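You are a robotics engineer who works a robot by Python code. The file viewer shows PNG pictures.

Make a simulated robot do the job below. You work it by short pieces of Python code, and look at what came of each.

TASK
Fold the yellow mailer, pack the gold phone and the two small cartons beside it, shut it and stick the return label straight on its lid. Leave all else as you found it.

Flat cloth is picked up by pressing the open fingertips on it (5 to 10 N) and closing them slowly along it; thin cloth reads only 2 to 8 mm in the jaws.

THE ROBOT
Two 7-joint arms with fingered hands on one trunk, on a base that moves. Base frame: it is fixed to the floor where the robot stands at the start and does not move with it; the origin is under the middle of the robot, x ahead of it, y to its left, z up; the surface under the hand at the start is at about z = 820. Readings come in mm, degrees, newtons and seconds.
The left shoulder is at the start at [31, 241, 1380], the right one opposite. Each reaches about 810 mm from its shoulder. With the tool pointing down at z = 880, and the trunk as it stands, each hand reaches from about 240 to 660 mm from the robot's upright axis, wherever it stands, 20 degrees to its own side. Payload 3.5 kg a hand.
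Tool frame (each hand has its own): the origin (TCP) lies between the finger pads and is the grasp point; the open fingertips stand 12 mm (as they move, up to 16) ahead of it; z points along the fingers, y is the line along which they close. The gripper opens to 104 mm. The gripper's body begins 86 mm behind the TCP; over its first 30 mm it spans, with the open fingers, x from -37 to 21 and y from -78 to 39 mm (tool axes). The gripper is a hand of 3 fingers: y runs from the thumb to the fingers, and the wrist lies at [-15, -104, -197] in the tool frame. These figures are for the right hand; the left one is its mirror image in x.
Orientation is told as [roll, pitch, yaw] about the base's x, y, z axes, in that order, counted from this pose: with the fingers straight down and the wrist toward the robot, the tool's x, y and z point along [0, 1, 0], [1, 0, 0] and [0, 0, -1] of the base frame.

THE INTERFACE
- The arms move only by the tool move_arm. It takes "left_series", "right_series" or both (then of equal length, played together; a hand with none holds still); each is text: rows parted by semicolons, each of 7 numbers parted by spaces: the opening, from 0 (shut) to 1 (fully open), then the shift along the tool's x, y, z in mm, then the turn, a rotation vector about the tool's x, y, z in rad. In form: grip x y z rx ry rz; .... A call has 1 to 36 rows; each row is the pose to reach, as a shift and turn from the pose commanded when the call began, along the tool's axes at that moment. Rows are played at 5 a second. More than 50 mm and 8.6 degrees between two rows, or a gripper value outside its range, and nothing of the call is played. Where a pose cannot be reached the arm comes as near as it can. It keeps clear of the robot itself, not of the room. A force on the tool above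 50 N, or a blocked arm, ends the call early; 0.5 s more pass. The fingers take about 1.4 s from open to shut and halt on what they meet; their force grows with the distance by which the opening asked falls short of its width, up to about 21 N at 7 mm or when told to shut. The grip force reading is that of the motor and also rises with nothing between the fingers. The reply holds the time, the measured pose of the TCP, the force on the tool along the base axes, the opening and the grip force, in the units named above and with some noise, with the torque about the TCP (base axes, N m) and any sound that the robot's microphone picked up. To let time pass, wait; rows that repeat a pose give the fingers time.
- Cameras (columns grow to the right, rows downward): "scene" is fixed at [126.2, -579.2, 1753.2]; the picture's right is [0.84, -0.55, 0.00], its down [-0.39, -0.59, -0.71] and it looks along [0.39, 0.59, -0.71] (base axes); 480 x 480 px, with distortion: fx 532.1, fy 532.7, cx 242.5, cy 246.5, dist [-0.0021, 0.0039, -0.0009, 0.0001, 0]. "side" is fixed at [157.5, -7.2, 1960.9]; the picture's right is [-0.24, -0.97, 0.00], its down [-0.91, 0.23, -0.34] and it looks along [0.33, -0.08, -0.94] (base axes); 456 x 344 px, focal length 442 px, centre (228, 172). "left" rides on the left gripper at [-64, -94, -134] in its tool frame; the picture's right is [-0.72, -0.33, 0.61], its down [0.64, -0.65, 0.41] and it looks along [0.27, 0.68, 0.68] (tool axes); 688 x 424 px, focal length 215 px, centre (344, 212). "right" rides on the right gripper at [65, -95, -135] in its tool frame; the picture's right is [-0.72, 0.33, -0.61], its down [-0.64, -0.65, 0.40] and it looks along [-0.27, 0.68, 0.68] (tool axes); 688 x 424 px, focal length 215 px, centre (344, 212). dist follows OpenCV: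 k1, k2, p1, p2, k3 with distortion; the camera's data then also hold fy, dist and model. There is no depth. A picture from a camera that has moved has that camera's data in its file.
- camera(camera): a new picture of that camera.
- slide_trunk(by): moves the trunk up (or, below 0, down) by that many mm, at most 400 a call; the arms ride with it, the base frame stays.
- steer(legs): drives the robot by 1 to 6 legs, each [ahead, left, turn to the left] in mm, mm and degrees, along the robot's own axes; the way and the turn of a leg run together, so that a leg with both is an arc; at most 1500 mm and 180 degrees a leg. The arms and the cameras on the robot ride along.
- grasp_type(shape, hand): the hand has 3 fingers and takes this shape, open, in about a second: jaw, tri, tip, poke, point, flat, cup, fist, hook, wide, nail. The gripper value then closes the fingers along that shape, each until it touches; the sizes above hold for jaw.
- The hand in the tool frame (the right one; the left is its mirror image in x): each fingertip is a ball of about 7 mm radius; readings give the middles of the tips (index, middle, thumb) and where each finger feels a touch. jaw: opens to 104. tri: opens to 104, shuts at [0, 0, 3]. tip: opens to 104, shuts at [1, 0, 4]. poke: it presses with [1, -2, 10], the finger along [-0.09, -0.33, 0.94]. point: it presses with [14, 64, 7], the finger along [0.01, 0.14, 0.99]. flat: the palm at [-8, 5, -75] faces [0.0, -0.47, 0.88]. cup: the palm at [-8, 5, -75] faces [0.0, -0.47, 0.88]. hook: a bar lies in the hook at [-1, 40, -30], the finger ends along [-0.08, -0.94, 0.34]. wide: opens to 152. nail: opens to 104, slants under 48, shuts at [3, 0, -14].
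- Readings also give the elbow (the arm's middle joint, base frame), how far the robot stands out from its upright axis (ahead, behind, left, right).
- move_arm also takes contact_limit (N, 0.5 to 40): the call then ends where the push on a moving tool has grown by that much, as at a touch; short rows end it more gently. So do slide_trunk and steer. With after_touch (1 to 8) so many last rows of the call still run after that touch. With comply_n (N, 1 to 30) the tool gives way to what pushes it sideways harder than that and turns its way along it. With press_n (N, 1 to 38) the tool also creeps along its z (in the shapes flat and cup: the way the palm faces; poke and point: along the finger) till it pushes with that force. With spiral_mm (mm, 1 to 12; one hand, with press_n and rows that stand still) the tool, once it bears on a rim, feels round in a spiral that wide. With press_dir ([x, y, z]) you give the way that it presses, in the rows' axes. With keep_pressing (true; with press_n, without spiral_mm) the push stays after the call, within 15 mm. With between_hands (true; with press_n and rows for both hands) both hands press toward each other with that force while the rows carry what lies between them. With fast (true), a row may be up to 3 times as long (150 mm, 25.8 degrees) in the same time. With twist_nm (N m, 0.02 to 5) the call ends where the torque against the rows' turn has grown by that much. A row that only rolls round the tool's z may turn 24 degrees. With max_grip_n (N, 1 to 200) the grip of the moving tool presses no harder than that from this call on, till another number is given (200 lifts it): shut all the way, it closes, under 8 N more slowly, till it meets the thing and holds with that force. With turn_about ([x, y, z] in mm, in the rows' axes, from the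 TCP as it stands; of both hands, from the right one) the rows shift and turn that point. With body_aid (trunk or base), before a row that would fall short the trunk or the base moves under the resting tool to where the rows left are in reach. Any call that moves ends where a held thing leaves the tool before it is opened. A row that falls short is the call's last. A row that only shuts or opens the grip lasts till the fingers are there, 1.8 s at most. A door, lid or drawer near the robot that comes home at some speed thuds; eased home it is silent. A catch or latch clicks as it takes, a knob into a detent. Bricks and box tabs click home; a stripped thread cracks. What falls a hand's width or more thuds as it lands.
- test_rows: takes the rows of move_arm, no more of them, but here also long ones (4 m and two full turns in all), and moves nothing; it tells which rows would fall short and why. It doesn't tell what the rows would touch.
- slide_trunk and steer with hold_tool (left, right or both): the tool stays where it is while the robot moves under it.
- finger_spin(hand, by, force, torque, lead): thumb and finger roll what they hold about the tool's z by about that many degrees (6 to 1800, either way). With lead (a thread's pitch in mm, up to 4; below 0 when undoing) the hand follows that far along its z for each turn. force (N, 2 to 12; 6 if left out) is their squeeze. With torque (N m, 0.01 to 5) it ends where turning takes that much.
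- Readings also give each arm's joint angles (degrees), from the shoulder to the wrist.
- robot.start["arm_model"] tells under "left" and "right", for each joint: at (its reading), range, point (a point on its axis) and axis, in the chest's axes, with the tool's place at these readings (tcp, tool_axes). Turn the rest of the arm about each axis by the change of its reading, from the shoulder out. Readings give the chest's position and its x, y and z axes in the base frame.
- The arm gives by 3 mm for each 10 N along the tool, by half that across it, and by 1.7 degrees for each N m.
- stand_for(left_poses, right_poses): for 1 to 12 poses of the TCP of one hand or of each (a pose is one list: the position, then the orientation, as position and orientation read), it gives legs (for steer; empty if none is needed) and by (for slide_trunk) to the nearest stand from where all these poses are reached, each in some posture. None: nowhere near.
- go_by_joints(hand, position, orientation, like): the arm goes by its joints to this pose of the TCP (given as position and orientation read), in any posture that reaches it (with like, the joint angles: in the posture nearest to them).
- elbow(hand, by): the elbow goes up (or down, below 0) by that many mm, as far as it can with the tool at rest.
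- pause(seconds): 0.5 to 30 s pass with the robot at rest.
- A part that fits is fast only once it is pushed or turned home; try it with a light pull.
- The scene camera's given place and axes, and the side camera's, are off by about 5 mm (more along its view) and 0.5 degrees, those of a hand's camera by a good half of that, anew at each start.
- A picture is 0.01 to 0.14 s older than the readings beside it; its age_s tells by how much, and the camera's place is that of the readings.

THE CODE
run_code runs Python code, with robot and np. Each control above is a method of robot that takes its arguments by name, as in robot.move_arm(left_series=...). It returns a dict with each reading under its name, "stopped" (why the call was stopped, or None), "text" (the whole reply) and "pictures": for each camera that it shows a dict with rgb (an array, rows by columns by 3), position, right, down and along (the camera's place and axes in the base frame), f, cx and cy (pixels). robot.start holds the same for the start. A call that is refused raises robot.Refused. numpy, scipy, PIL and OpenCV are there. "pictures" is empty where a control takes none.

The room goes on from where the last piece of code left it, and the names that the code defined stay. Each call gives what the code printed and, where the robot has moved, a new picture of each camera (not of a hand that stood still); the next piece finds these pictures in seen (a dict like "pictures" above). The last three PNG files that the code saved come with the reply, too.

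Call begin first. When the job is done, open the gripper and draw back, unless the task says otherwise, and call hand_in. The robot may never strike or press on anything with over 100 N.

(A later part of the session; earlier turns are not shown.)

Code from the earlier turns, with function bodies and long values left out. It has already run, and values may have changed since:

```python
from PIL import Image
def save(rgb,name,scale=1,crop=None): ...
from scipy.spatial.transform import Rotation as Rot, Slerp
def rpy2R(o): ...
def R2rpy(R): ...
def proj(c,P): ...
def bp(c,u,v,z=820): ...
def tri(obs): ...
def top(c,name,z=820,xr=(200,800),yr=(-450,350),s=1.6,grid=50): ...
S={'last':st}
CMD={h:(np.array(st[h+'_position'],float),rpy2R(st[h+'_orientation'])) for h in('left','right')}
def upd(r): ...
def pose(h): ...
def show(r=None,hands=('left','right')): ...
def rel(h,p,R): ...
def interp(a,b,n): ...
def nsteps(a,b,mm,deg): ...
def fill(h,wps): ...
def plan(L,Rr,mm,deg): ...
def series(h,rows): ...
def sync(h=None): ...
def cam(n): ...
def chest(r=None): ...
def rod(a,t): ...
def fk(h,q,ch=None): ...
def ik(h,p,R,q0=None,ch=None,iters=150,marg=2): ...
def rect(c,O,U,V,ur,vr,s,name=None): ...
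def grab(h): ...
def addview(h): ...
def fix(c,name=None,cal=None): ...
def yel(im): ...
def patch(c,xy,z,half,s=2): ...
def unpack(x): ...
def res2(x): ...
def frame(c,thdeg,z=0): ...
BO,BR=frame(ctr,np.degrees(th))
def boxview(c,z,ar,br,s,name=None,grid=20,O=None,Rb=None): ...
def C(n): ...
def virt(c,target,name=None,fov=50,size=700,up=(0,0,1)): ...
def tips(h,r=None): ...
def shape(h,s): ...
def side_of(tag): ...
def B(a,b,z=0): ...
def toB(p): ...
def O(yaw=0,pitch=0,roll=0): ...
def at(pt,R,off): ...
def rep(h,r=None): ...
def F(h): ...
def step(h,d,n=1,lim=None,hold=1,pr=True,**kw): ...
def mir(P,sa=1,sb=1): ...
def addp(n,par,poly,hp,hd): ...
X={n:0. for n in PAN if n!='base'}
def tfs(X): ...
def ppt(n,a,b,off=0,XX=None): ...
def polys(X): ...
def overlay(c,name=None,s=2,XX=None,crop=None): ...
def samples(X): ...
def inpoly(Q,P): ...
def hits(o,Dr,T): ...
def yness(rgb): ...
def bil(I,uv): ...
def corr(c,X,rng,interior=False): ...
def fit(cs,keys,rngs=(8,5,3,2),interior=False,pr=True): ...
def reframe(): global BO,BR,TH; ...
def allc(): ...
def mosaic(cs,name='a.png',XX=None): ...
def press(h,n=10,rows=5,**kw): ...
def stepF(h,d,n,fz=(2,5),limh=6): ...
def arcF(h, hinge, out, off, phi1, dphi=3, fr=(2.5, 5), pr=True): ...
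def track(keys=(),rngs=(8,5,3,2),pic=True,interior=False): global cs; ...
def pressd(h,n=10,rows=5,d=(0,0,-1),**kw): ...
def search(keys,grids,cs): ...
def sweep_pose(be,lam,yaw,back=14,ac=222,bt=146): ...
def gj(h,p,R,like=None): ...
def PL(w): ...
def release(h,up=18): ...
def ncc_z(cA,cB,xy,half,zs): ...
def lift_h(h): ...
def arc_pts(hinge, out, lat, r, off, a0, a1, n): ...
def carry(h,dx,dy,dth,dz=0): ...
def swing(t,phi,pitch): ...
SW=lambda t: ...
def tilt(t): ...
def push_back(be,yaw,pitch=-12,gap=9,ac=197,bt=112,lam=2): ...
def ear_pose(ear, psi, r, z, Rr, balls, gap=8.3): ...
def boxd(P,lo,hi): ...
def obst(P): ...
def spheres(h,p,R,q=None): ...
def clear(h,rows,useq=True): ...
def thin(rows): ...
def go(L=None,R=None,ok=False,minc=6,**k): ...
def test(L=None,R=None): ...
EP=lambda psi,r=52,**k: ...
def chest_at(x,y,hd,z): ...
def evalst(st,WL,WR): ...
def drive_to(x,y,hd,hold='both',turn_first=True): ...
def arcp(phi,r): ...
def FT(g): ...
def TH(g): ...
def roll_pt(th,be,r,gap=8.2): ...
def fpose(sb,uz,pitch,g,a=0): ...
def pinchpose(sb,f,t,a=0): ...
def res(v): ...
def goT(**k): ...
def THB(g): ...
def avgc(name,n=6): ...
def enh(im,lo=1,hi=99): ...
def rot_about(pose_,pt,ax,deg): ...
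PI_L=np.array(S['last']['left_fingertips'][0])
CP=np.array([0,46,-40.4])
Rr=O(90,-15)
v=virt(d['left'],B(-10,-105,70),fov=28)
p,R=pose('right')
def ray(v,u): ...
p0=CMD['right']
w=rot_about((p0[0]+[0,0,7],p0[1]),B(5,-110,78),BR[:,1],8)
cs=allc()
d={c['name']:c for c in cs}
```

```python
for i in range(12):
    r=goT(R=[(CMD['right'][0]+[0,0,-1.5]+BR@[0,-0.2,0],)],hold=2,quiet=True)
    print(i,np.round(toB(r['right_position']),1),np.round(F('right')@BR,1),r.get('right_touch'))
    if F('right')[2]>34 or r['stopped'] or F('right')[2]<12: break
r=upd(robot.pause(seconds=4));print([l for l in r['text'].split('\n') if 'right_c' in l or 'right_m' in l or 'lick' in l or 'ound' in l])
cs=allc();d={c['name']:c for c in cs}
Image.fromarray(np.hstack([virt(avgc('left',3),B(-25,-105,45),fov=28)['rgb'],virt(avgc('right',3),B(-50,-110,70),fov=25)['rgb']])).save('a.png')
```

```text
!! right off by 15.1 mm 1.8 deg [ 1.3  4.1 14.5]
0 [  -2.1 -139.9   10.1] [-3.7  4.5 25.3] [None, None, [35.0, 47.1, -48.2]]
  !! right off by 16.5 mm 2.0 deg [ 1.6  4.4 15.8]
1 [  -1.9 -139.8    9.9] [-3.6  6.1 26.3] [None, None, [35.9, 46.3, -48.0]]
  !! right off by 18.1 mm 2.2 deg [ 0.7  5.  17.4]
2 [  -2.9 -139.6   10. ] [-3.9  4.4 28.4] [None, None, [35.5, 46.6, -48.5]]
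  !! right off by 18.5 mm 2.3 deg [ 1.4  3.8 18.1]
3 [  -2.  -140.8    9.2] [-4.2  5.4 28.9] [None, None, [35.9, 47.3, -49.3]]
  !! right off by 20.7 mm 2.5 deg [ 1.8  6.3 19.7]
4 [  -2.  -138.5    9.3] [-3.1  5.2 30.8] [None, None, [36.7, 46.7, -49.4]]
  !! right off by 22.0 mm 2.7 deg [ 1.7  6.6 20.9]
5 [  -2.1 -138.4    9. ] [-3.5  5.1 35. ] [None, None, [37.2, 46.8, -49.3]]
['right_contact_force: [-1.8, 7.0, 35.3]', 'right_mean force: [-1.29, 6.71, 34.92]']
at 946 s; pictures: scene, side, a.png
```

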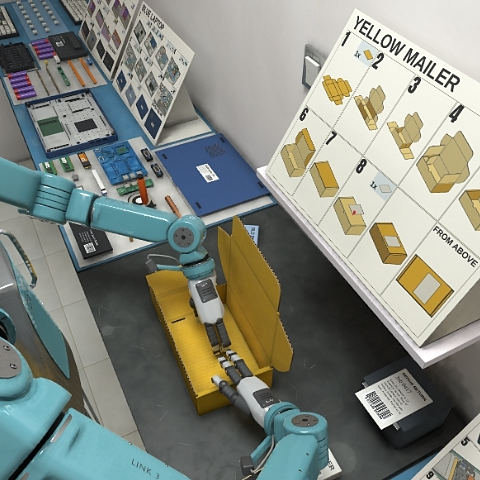

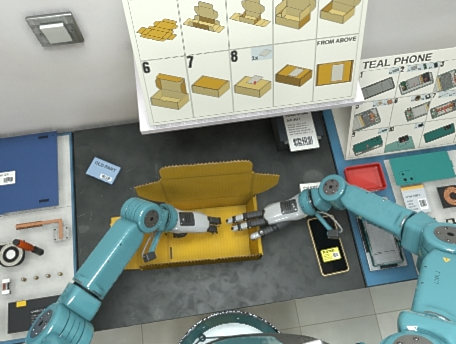

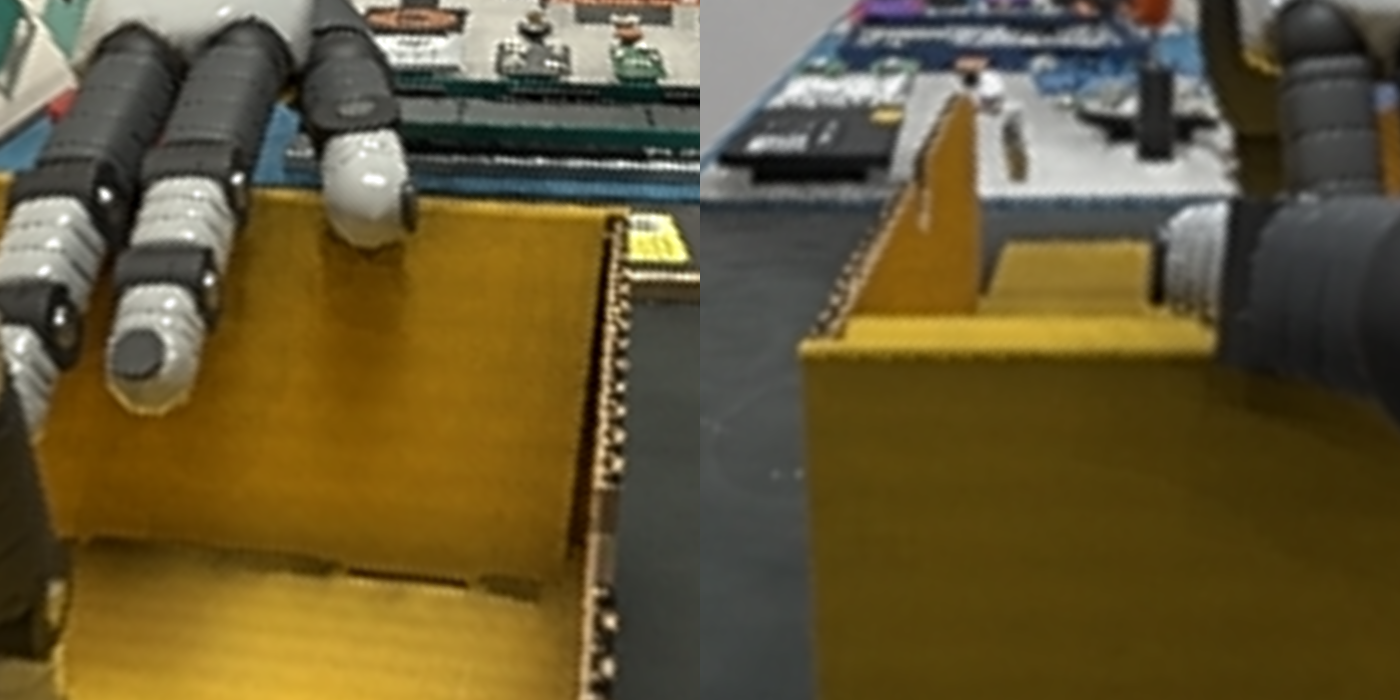

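```python
pR=CMD['right']
goT(R=[(pR[0]+[0,0,33]+BR@[0,1,0],)],mm=6,hold=1,quiet=True);rep('right')
goT(R=[(CMD['right'][0]+BR@[24,0,0],)],hold=1,quiet=True)
for i in range(14):
    r=goT(R=[(CMD['right'][0]+[0,0,-2.5],)],hold=1,quiet=True)
    if F('right')[2]>20 or r['stopped']: break
rep('right')
release('left',25)
go(L=[(B(-25,46,115),O(-90,-10),0.75)],quiet=True)
shape('left','point');sync('left')
Rl=O(-90,-20)
WL=[(at(B(-44,-40,100),Rl,PI_L),Rl),(at(B(-44,-50,25),Rl,PI_L),Rl),(at(B(-44,-84,13),Rl,PI_L),Rl)]
test(L=WL);rep('right')
```

```text
right tcp [  -3.3 -146.6   22.7] tips [[-8.6, -60.0, 72.5], [14.2, -49.5, 66.8], [-29.0, -103.0, 84.4]] F [0.1 0.2 0.2] op 0.1 {}
  !! right off by 3.3 mm 0.3 deg [-1.7 -1.1  2.7]
  !! right off by 3.9 mm 0.5 deg [-1.   0.   3.8]
  !! right off by 4.1 mm 0.7 deg [ 0.3 -1.4  3.9]
  !! right off by 6.0 mm 1.1 deg [0.2 0.5 6. ]
  !! right off by 8.6 mm 1.3 deg [1.  1.1 8.5]
  !! right off by 9.3 mm 1.8 deg [0.2 1.6 9.2]
  !! right off by 11.2 mm 1.9 deg [ 0.5  3.2 10.7]
right tcp [  21.2 -140.9    9.3] tips [[16.4, -55.7, 61.6], [39.1, -45.1, 55.9], [-9.6, -101.5, 76.6]] F [-1.4  1.  20.1] op 0.1 {'right_touch': [None, None, [39.6, 47.6, -46.4]]}
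  !! left off by 3.1 mm 0.2 deg [-1.   1.6  2.5]
left clearance (35.1, 'table', 'palm', 5)
['every row is in reach']
right tcp [  21.2 -141.3   10.6] tips [[16.5, -56.3, 63.2], [39.2, -45.7, 57.6], [-8.7, -100.3, 77.6]] F [-3.2  1.1 21.9] op 0.1 {'right_touch': [None, None, [36.3, 47.5, -47.6]]}
at 960 s; pictures: scene, right, left, side
```

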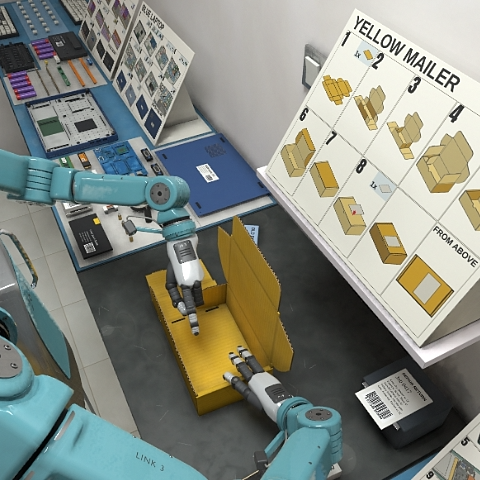

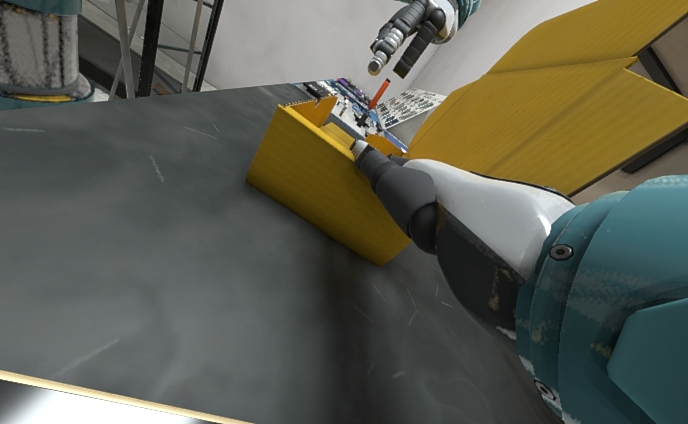

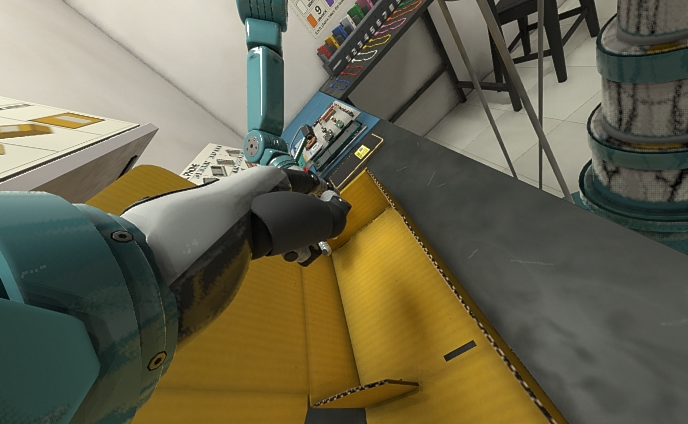

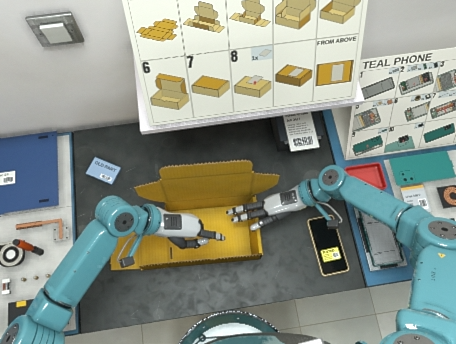

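```python
Rl=O(-90,-12)
go(L=[(at(B(-42,-35,100),Rl,PI_L),Rl),(at(B(-42,-45,25),Rl,PI_L),Rl),(at(B(-42,-84,14),Rl,PI_L),Rl)],quiet=True,hold=1);rep('left');rep('right')
for i in range(16):
    r=goT(L=[(CMD['left'][0]+BR@[0,-1.5,0],)],hold=1,quiet=True)
    print(i,np.round(toB(tips('left'))[0],1),np.round(F('left')@BR,1),np.round(F('right')@BR,1),r.get('left_touch'))
    if (F('left')@BR)[1]>8 or r['stopped'] or 'lick' in r['text']: break
Image.fromarray(np.hstack([virt(avgc('left',3),B(-45,-105,30),fov=28)['rgb'],virt(avgc('right',3),B(-50,-110,70),fov=25)['rgb']])).save('a.png')
```

```text
left tcp [-28.1 -21.7  -1.9] tips [[-41.9, -83.4, 10.8], [-17.8, -2.1, 53.0], [-45.6, -46.5, 30.4]] F [0.1 0.8 0.5] op 0.0 {}
right tcp [  21.4 -141.1   10.9] tips [[16.8, -56.0, 63.3], [39.6, -45.4, 57.7], [-8.4, -99.9, 77.8]] F [-2.8 -0.1 22.4] op 0.1 {'right_touch': [None, None, [37.0, 47.7, -46.4]]}
0 [-41.  -84.2  10.8] [0.8 0.2 0.3] [-3.3  0.2 21.9] None
1 [-39.5 -85.2  10.3] [ 0.4  0.5 -0.1] [-2.2 -0.8 22.4] None
2 [-40.8 -85.4   9.3] [-0.2  0.8 -0.1] [-2.5  0.  21.1] [[-9.9, 69.1, 4.1], None, None]
3 [-40.  -86.7  11.1] [-1.1  3.2  0.6] [-3.1 -0.9 22.1] [[-10.6, 68.3, 6.5], None, None]
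4 [-41.1 -88.4  10.9] [-0.8  3.7  0.4] [-2.7  0.1 19.9] [[-10.3, 66.9, 6.2], None, None]
5 [-41.2 -88.5  11.8] [-1.4  6.1  0.2] [-1.9 -1.2 21.9] [[-9.3, 67.6, 6.5], None, None]
6 [-40.6 -90.   11.3] [-0.4  7.  -0.2] [-2.3 -1.8 24. ] [[-10.7, 68.9, 5.2], None, None]
  !! left off by 4.9 mm 0.2 deg [ 1.7  4.5 -1.1]
7 [-40.1 -88.7  10.8] [-1.2  9.2  0.8] [-1.8 -1.7 21. ] [[-9.8, 68.5, 5.0], None, None]
at 969 s; pictures: scene, left, side, a.png
```

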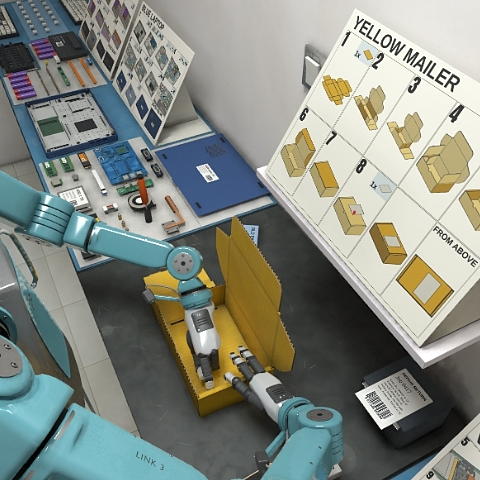

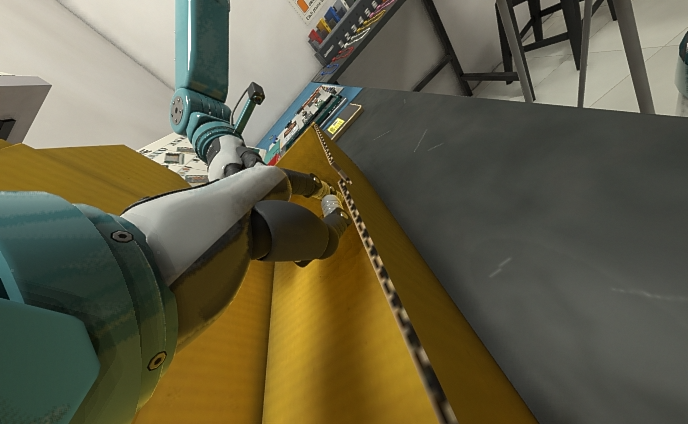

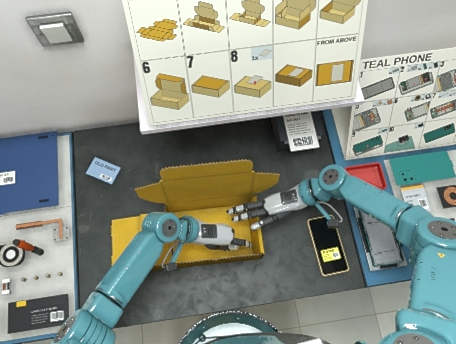

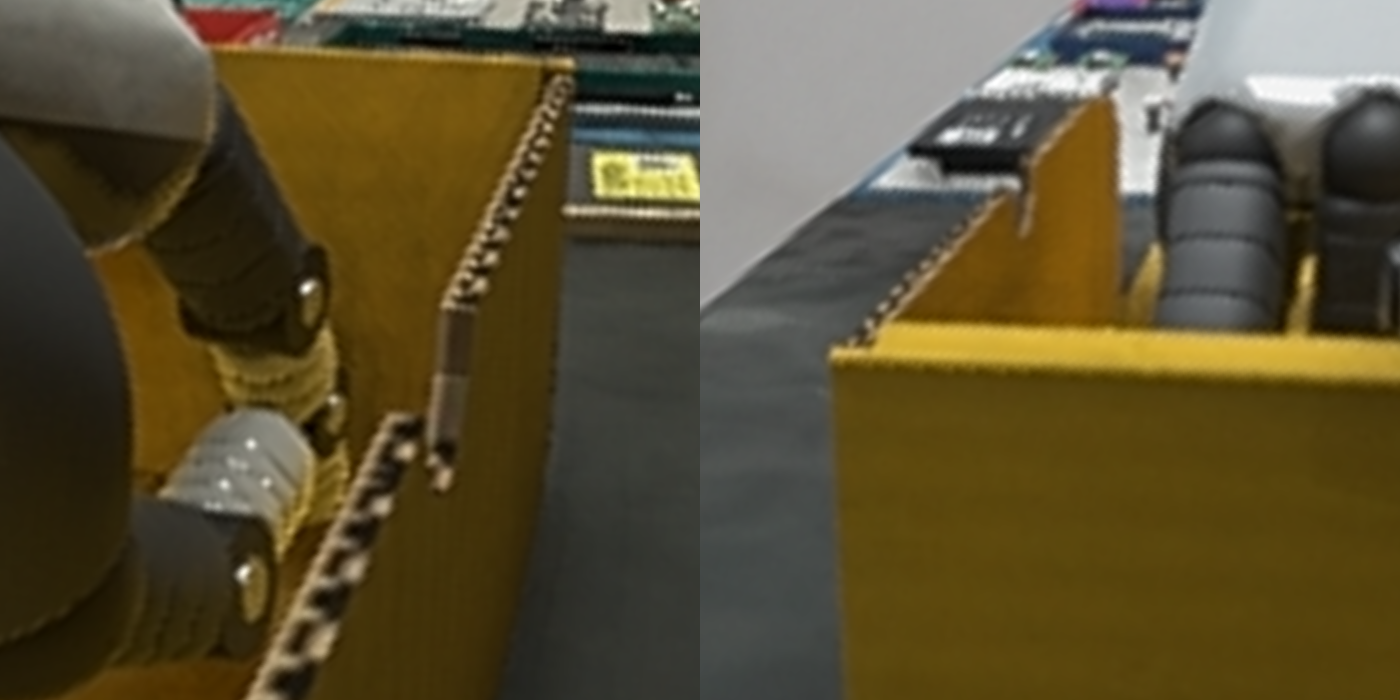

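```python
def st():
    r=S['last'];print(np.round(toB(tips('left'))[0],1),np.round(F('left')@BR,1),'|',np.round(toB(r['right_position']),1),np.round(F('right')@BR,1))
for i in range(8):
    r=goT(R=[(CMD['right'][0]+[0,0,2],)],L=[(None,)],hold=1,quiet=True);st()
    if F('right')[2]<13: break
for i in range(12):
    r=goT(L=[(CMD['left'][0]+BR@[0,-1.5,0],)],hold=1,quiet=True);st()
    if (F('left')@BR)[1]>8 or r['stopped'] or 'lick' in r['text'] or toB(tips('left'))[0][1]<-101: break
cs=allc();fit(cs,['x','y','th'],(4,3,2))
```

```text
!! left off by 4.8 mm 0.2 deg [ 1.7  4.3 -1.4]
  !! right off by 10.5 mm 2.0 deg [ 1.1  2.2 10.2]
[-41.  -89.7  11.1] [-1.   9.3  1.2] | [  22.  -141.8   10.8] [ 0.2 -3.4 18.3]
  !! right off by 9.6 mm 1.7 deg [-0.5  1.   9.5]
[-40.3 -94.8  14.1] [-1.   4.5 -0.2] | [  20.6 -143.2   12.1] [-0.  -2.5 14. ]
  !! right off by 7.6 mm 1.4 deg [-0.9  0.5  7.5]
[-40.7 -95.   11.2] [-1.2  3.3  1.4] | [  20.3 -143.8   12.1] [-0.2 -2.9 10.4]
[-39.4 -93.8  12.2] [-1.6  5.   3.8] | [  21.3 -143.4   11.3] [-0.5 -2.7 10.8]
[-40.9 -95.   11.8] [-1.8  5.4  3.6] | [  21.4 -143.5   11.3] [ 0.1 -3.4 11.6]
  !! left off by 3.8 mm 0.6 deg [ 2.9  2.5 -0.4]
[-39.2 -94.   12.3] [-1.6  7.5  5. ] | [  21.5 -143.4   11.3] [ 0.3 -3.2 10.5]
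[-40.4 -97.3  13. ] [-1.2  7.2  3.4] | [  21.6 -143.6   11.4] [ 0.6 -3.3 11.6]
[-40.3 -98.9  11.9] [-2.4  7.1  1.5] | [  21.6 -143.8   11.9] [ 0.5 -3.4 11.5]
[ -40.  -101.3   12.2] [-0.8  6.   2.2] | [  21.6 -143.8   11.8] [ 1.7 -3.7 10.7]
fit {'x': 398.1, 'y': -43.7, 'th': -4.2} [163, 129, 35, 41] med 0.64
at 975 s; pictures: scene, left, side
```

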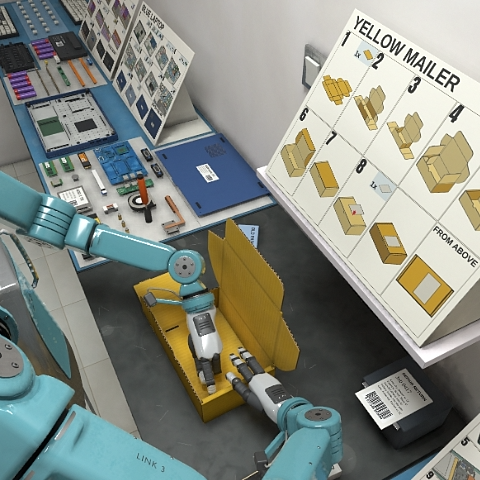

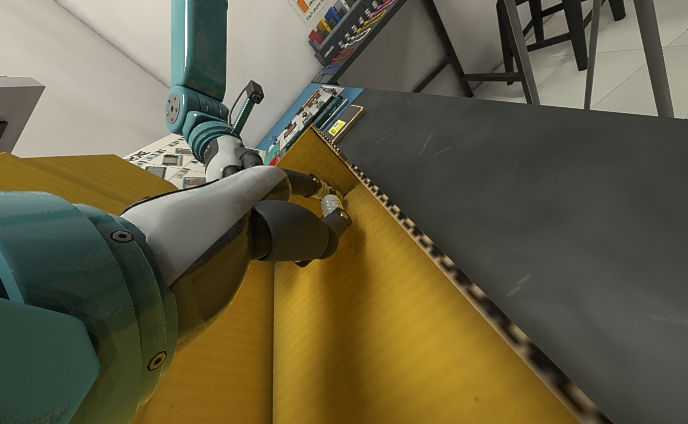

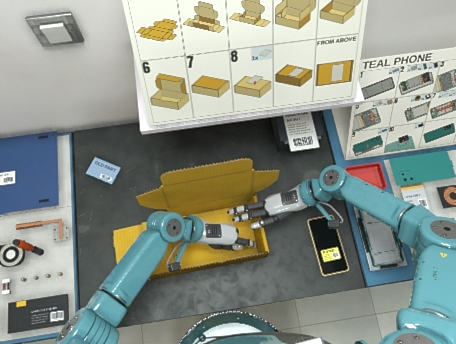

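```python
X.update(stripR=80,inR=95)
cs=allc();fit(cs,['x','y','th','back','front','lid','sideR'],(10,6,4,3,2));reframe();rep('left');rep('right');mosaic(cs)
Image.fromarray(np.hstack([virt(avgc('left',3),B(-45,-105,30),fov=28)['rgb'],virt(avgc('right',3),B(-40,-110,70),fov=30)['rgb']])).save('b.png')
```

```text
fit {'x': 395.8, 'y': -44.0, 'th': -3.2, 'back': 87.7, 'front': 91.0, 'lid': -2.2, 'sideR': 89.2} [242, 230, 32, 105] med 0.36
left tcp [-22.1 -28.7  -1.3] tips [[-41.8, -88.6, 12.2], [-9.6, -10.3, 53.6], [-42.0, -51.5, 31.1]] F [0.8 6.1 2.2] op 0.0 {'left_touch': [[-9.9, 70.0, 4.7], None, None]}
right tcp [  15.2 -137.    11.8] tips [[18.8, -51.3, 63.3], [42.5, -43.1, 57.6], [-7.1, -92.5, 77.4]] F [ 0.7 -4.1 10.7] op 0.1 {'right_touch': [None, None, [32.5, 43.0, -50.0]]}
at 975 s; pictures: a.png, b.png
```

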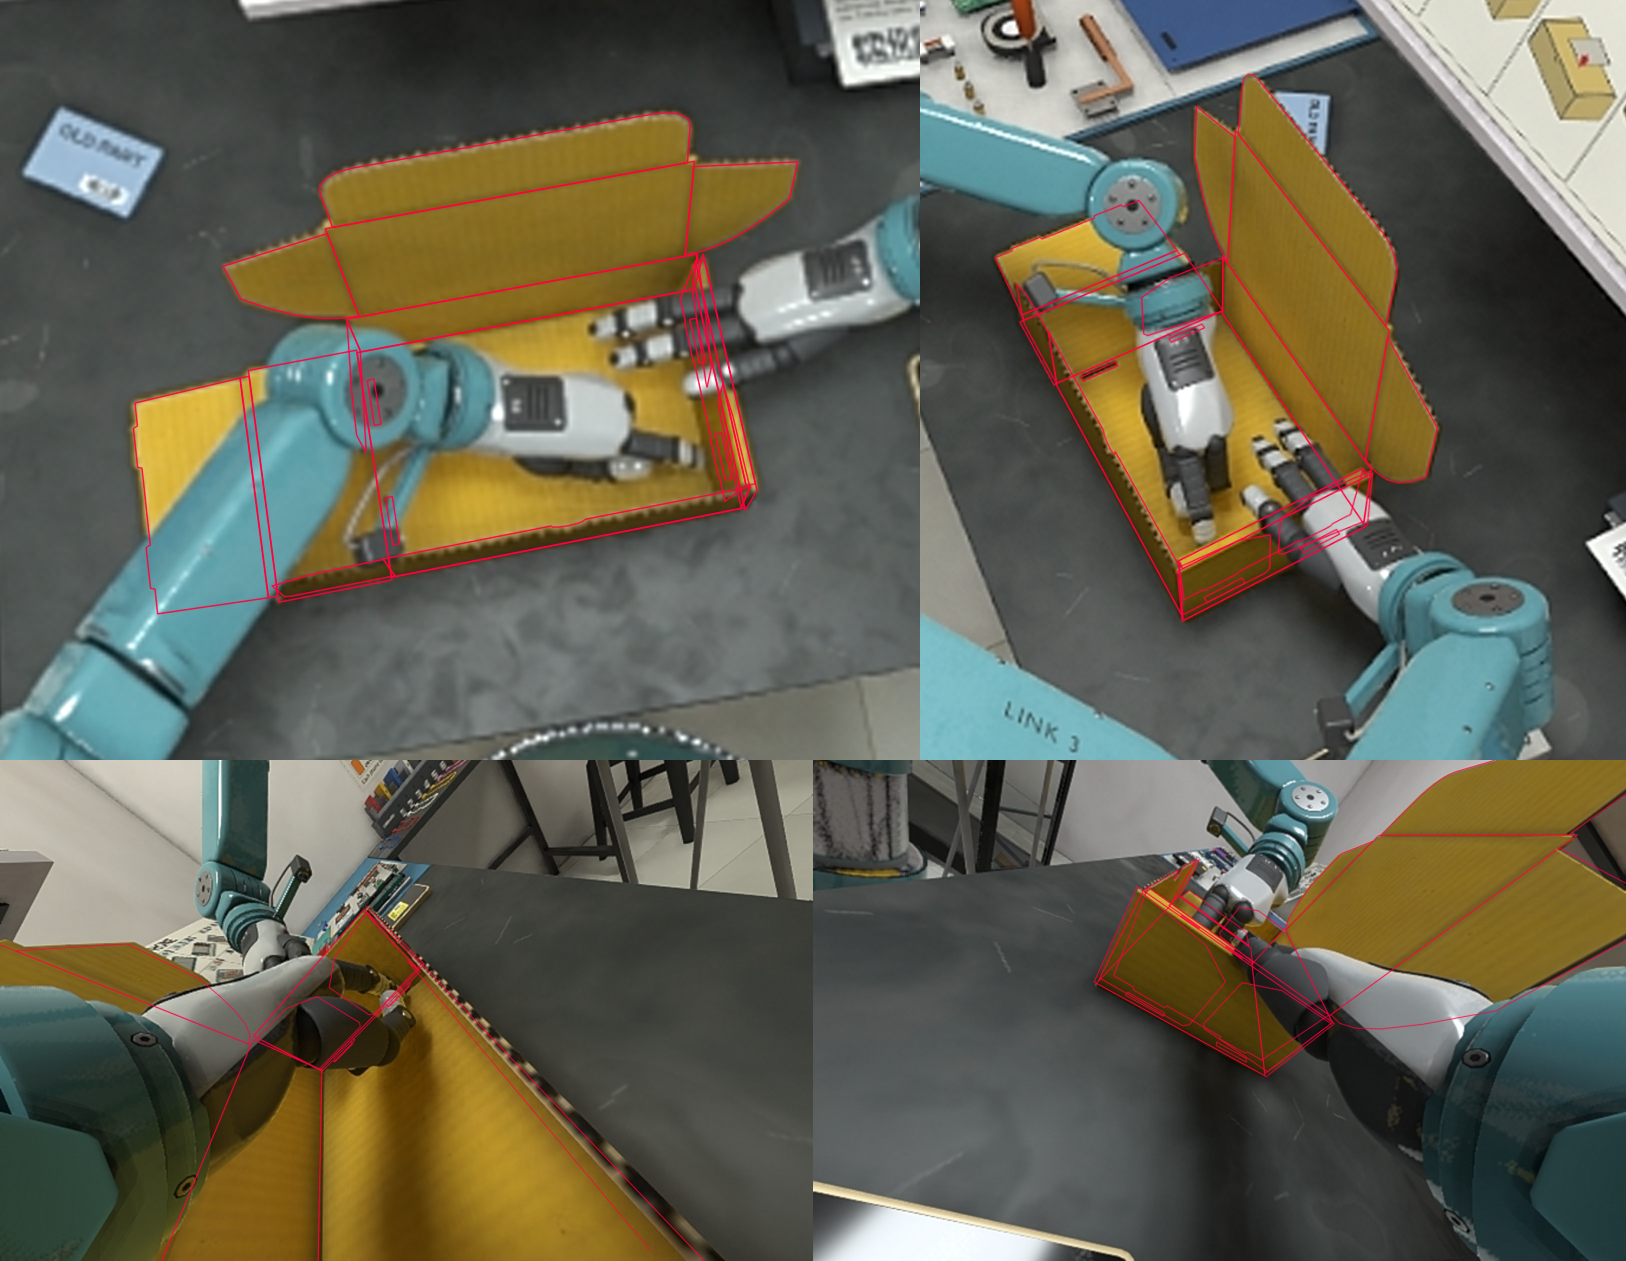

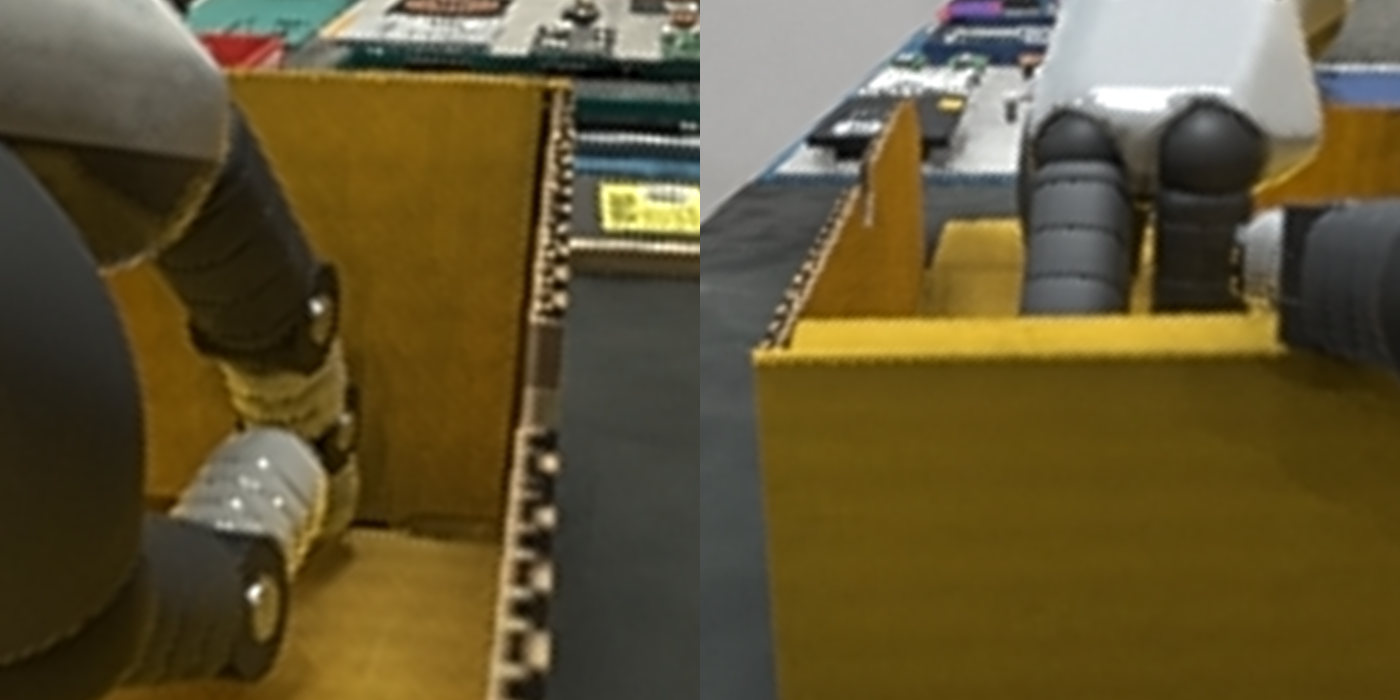

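```python
p,R=CMD['left']
goT(L=[(p+BR@[0,20,3],),(p+BR@[0,45,20],),(p+BR@[0,55,110],)],quiet=True)
shape('left','jaw');sync('left')
goT(R=[(CMD['right'][0]+[0,0,22],)],mm=6,hold=1,quiet=True)
cs=allc();fit(cs,['x','y','th','back','front','lid','sideR'],(4,3,2));reframe()
TPAD=np.array([37.5,47,-46.5]);Rr=Rot.from_rotvec(BR[:,1]*np.radians(8)).as_matrix()@O(90,-15)
goT(R=[(at(B(5,-109.5,88),Rr,TPAD),Rr)],quiet=True,hold=1);rep('right')
Rl=O(-90,0)
go(L=[(B(-46,-60,125),Rl,0.45),(B(-46,-107,110),Rl,0.45)],quiet=True,hold=2)
go(L=[(B(-46,-107,50),Rl,0.45)],quiet=True,hold=1,mm=15);rep('left');rep('right')
go(L=[(B(-46,-107,19),Rl,0.45)],quiet=True,hold=1,mm=10);rep('left');rep('right')
mosaic(allc())
```

```text
!! left off by 4.0 mm 0.2 deg [ 3.2 -2.5  0.2]
fit {'x': 395.1, 'y': -45.3, 'th': -3.2, 'back': 86.7, 'front': 91.6, 'lid': -1.0, 'sideR': 89.2} [220, 227, 59, 124] med 0.38
right tcp [  33.9 -144.    26.5] tips [[28.6, -57.4, 76.4], [51.3, -46.9, 70.7], [1.7, -101.7, 91.8]] F [-1.   0.1 -0.3] op 0.1 {}
  !! left off by 4.0 mm 0.6 deg [-3.4  1.8 -1.1]
left tcp [ -49.5 -105.4   48.9] tips [[-55.3, -135.5, 45.2], [-38.9, -136.6, 45.0], [-49.0, -74.8, 45.6]] F [ 0.3 -0.6 -0.8] op 46.0 {}
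right tcp [  34.2 -143.9   26.4] tips [[28.9, -57.4, 76.3], [51.6, -46.9, 70.6], [2.0, -101.7, 91.7]] F [ 1.2 -0.  -0.1] op 0.1 {}
left tcp [ -46.6 -104.5   18.8] tips [[-52.3, -134.5, 15.1], [-35.9, -135.7, 14.9], [-46.0, -73.9, 15.5]] F [-0.1  0.3  0.6] op 46.0 {}
right tcp [  34.2 -143.7   26.3] tips [[28.9, -57.2, 76.2], [51.6, -46.7, 70.5], [2.0, -101.5, 91.6]] F [ 1.  -0.2  0.6] op 0.1 {}
at 986 s; pictures: scene, right, left, side, a.png
```

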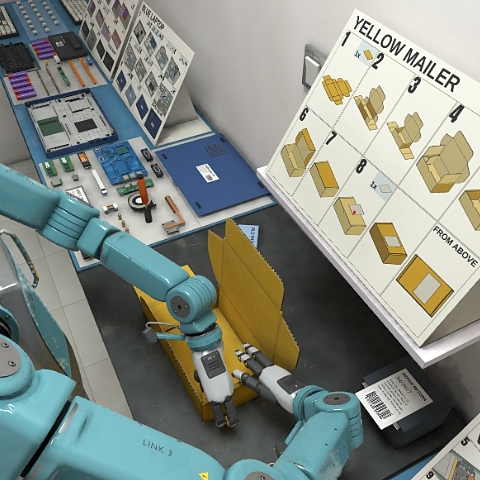

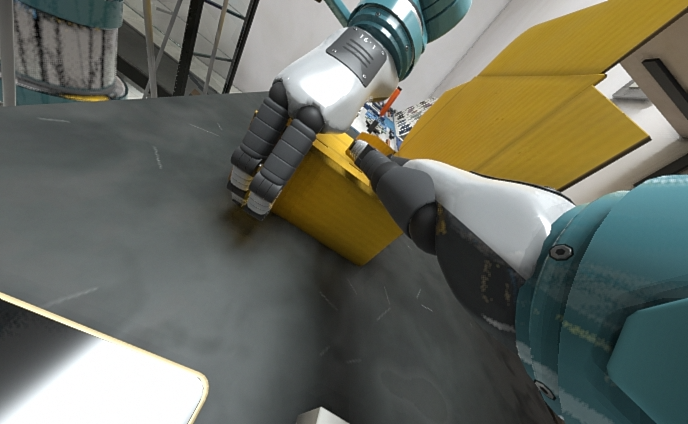

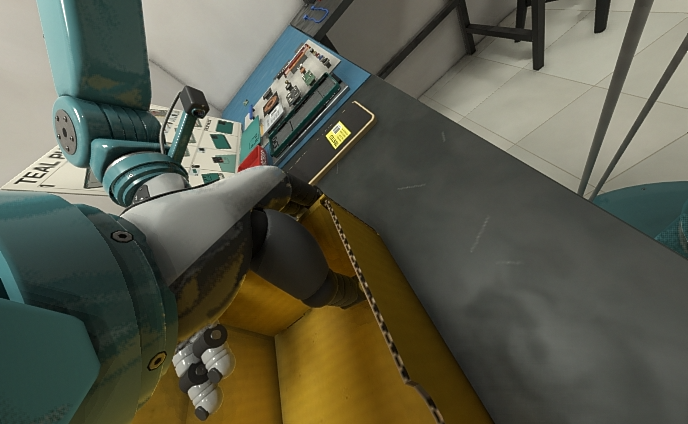

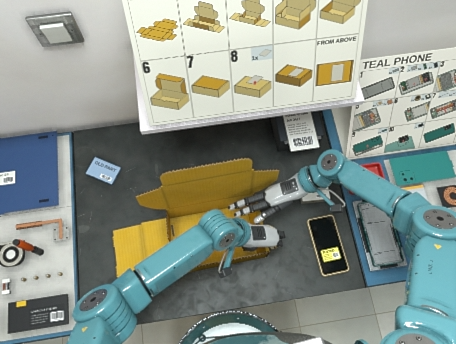

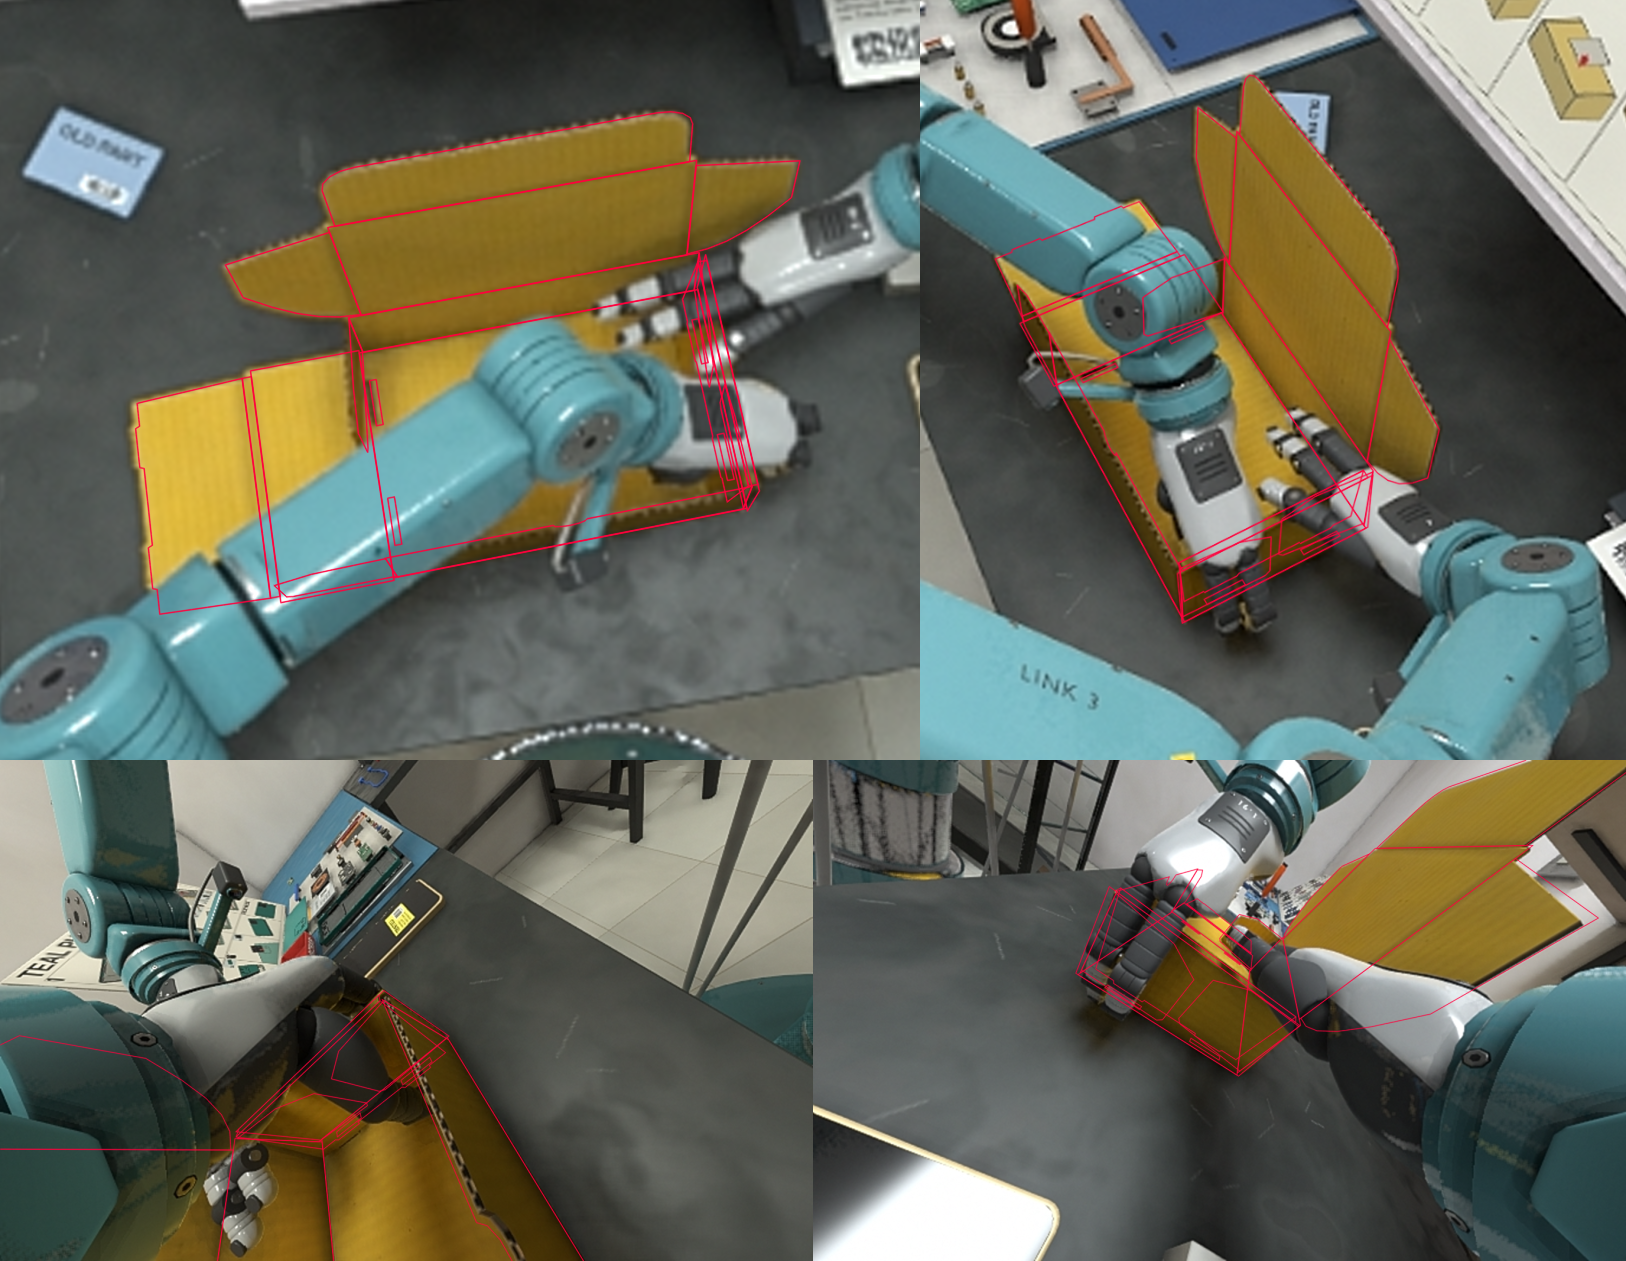

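```python
def st():
    r=S['last'];print(np.round(toB(r['left_position']),1),np.round(F('left')@BR,1),r['left_opening'],r['left_finger_force'],'|',np.round(toB(r['right_position']),1),np.round(F('right')@BR,1),r.get('right_touch'))
goT(R=[(CMD['right'][0]+[0,0,-10],)],hold=1,quiet=True,mm=4);st()
for i in range(12):
    r=goT(R=[(CMD['right'][0]+[0,0,-2.5],)],hold=1,quiet=True)
    if F('right')[2]>17 or r['stopped']: break
st()
for g,b in[(0.25,-107),(0.17,-109.5),(0.11,-111.5),(0.05,-113),(0.0,-113.5)]:
    r=goT(L=[(B(-46,b,19),Rl,g)],hold=3,quiet=True,max_grip_n=200);st()
```

```text
[ -46.7 -104.9   19.2] [-0.2 -0.3  0.3] 46.0 0.1 | [  33.7 -142.3   18. ] [ 0.1 -0.5  0. ] None
  !! right off by 4.5 mm 0.6 deg [-1.5  0.3  4.2]
  !! right off by 6.8 mm 0.9 deg [0.3 0.5 6.7]
  !! right off by 8.9 mm 1.4 deg [0.2 1.7 8.7]
  !! right off by 9.4 mm 1.7 deg [0.  3.  8.9]
  !! right off by 13.0 mm 2.0 deg [ 0.7  3.5 12.4]
[ -48.1 -105.1   19.5] [-0.8 -0.4 -0.1] 46.0 0.0 | [  34.7 -139.3   11.2] [-0.   1.1 20. ] [None, None, [38.0, 46.5, -48.8]]
  !! left off by 3.8 mm 0.5 deg [-2.   3.  -1.2]
[ -48.2 -104.1   17.8] [-0.   0.1 -0.4] 24.9 0.1 | [  34.8 -139.2   11.1] [ 0.1  1.6 19.5] [None, None, [37.6, 45.3, -48.7]]
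[ -48.4 -108.4   18.2] [0.6 0.8 0.6] 18.5 4.5 | [  35.1 -139.2   11.2] [ 0.5  0.7 18.8] [None, None, [36.7, 44.9, -47.8]]
[ -47.  -109.8   19.3] [-0.4  2.  -1.3] 14.9 12.8 | [  35.1 -139.3   11.3] [ 0.5  0.5 19.5] [None, None, [36.0, 45.1, -47.3]]
  !! left off by 3.8 mm 0.3 deg [-1.5  3.4  0.8]
[ -47.7 -109.7   19.8] [ 0.7  3.5 -0.2] 14.1 20.9 | [  35.1 -139.3   11.4] [ 0.2 -0.8 19.2] [None, None, [37.4, 45.2, -47.9]]
  !! left off by 3.2 mm 0.2 deg [-1.9  2.6 -0.1]
[ -48.  -111.    18.9] [0.6 3.5 0.3] 13.4 21.0 | [  34.8 -139.4   11.1] [-0.6 -0.1 19. ] [None, None, [37.0, 45.3, -49.1]]
at 1000 s; pictures: scene, right, left, side
```

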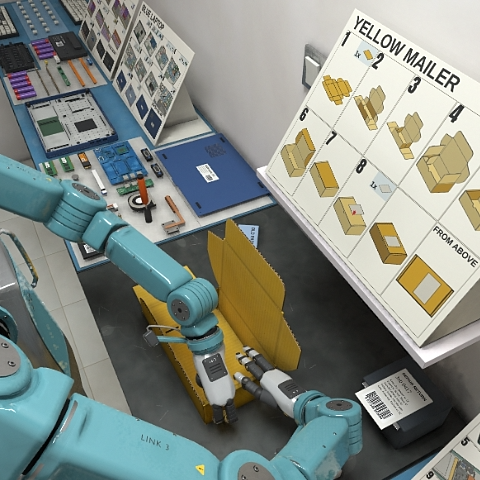

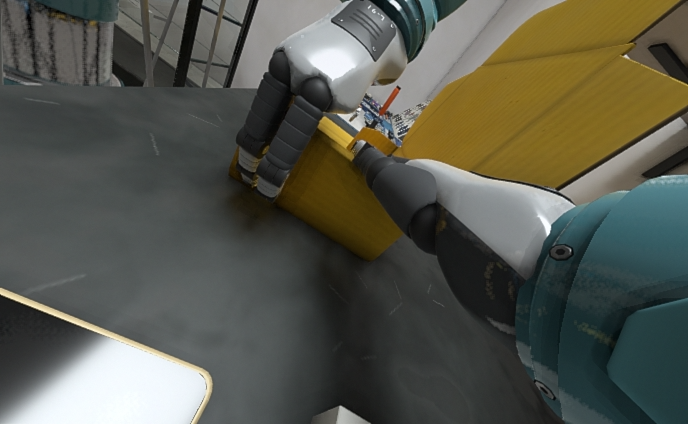

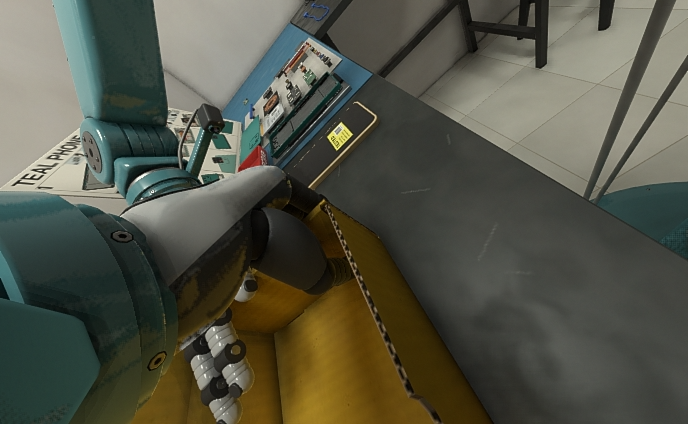

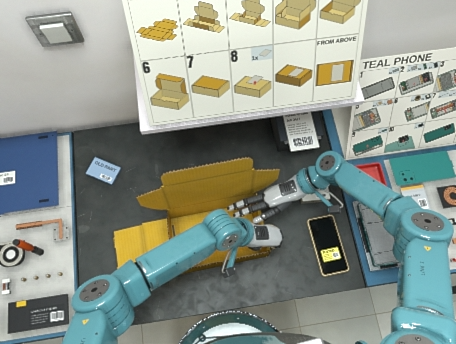

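```python
for i in range(12):
    r=goT(R=[(CMD['right'][0]+[0,0,1.5],)],hold=2,quiet=True);st()
    if 'lick' in r['text'] or r['left_opening']<9 or F('right')[2]<2: break
rep('left')
```

```text
!! right off by 11.4 mm 1.7 deg [ 1.   3.3 10.8]
[ -48.2 -111.3   17.6] [-0.6 -1.   0.3] 10.3 20.9 | [  35.  -139.5   11.1] [-0.5  1.9 16.4] [None, None, [36.8, 44.9, -47.6]]
  !! right off by 10.0 mm 1.5 deg [0.6 3.  9.5]
[ -48.2 -111.3   17.6] [-1.4 -1.7  0.1] 10.1 20.7 | [  34.7 -139.8   11.3] [ 0.3  1.3 15.9] [None, None, [36.8, 44.2, -48.6]]
  !! right off by 9.4 mm 1.4 deg [0.6 3.  8.8]
[ -48.1 -111.2   17.6] [-2.  -2.2  0. ] 10.1 20.6 | [  34.7 -139.8   12.1] [-0.3  1.1 13.8] [None, None, [35.9, 44.4, -47.8]]
  !! right off by 7.7 mm 1.1 deg [-0.1  2.9  7.1]
[ -48.1 -111.2   17.6] [-0.4 -1.2  0.8] 10.1 20.8 | [  34.  -140.    11.9] [-1.1 -0.3 12.7] [None, None, [35.1, 46.2, -48.0]]
  !! right off by 6.4 mm 1.0 deg [-0.5  2.6  5.8]
[ -48.1 -111.2   17.6] [-2.3 -1.5 -0.2] 10.1 20.7 | [  33.6 -140.3   12.1] [-1.4 -0.3  9.7] [None, None, [35.3, 46.0, -47.5]]
  !! right off by 5.5 mm 0.9 deg [-1.1  2.6  4.7]
[ -47.8 -110.9   17.9] [-2.  -0.1 -0.6] 8.7 21.5 | [  33.  -140.3   12.5] [-0.9  1.9  7.5] [None, None, [33.5, 44.7, -46.9]]
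left tcp [ -47.8 -110.9   17.9] tips [[-51.9, -120.0, 15.2], [-37.8, -121.8, 14.9], [-47.9, -102.6, 16.3]] F [-2.  -0.  -0.6] op 8.7 {'left_mean force': [-1.32, -1.02, -0.24], 'left_touch': [[-3.6, 5.6, 2.8], [10.2, 5.7, 2.9], [0.6, -4.8, 1.2]]}
at 1005 s; pictures: scene, left, side
```

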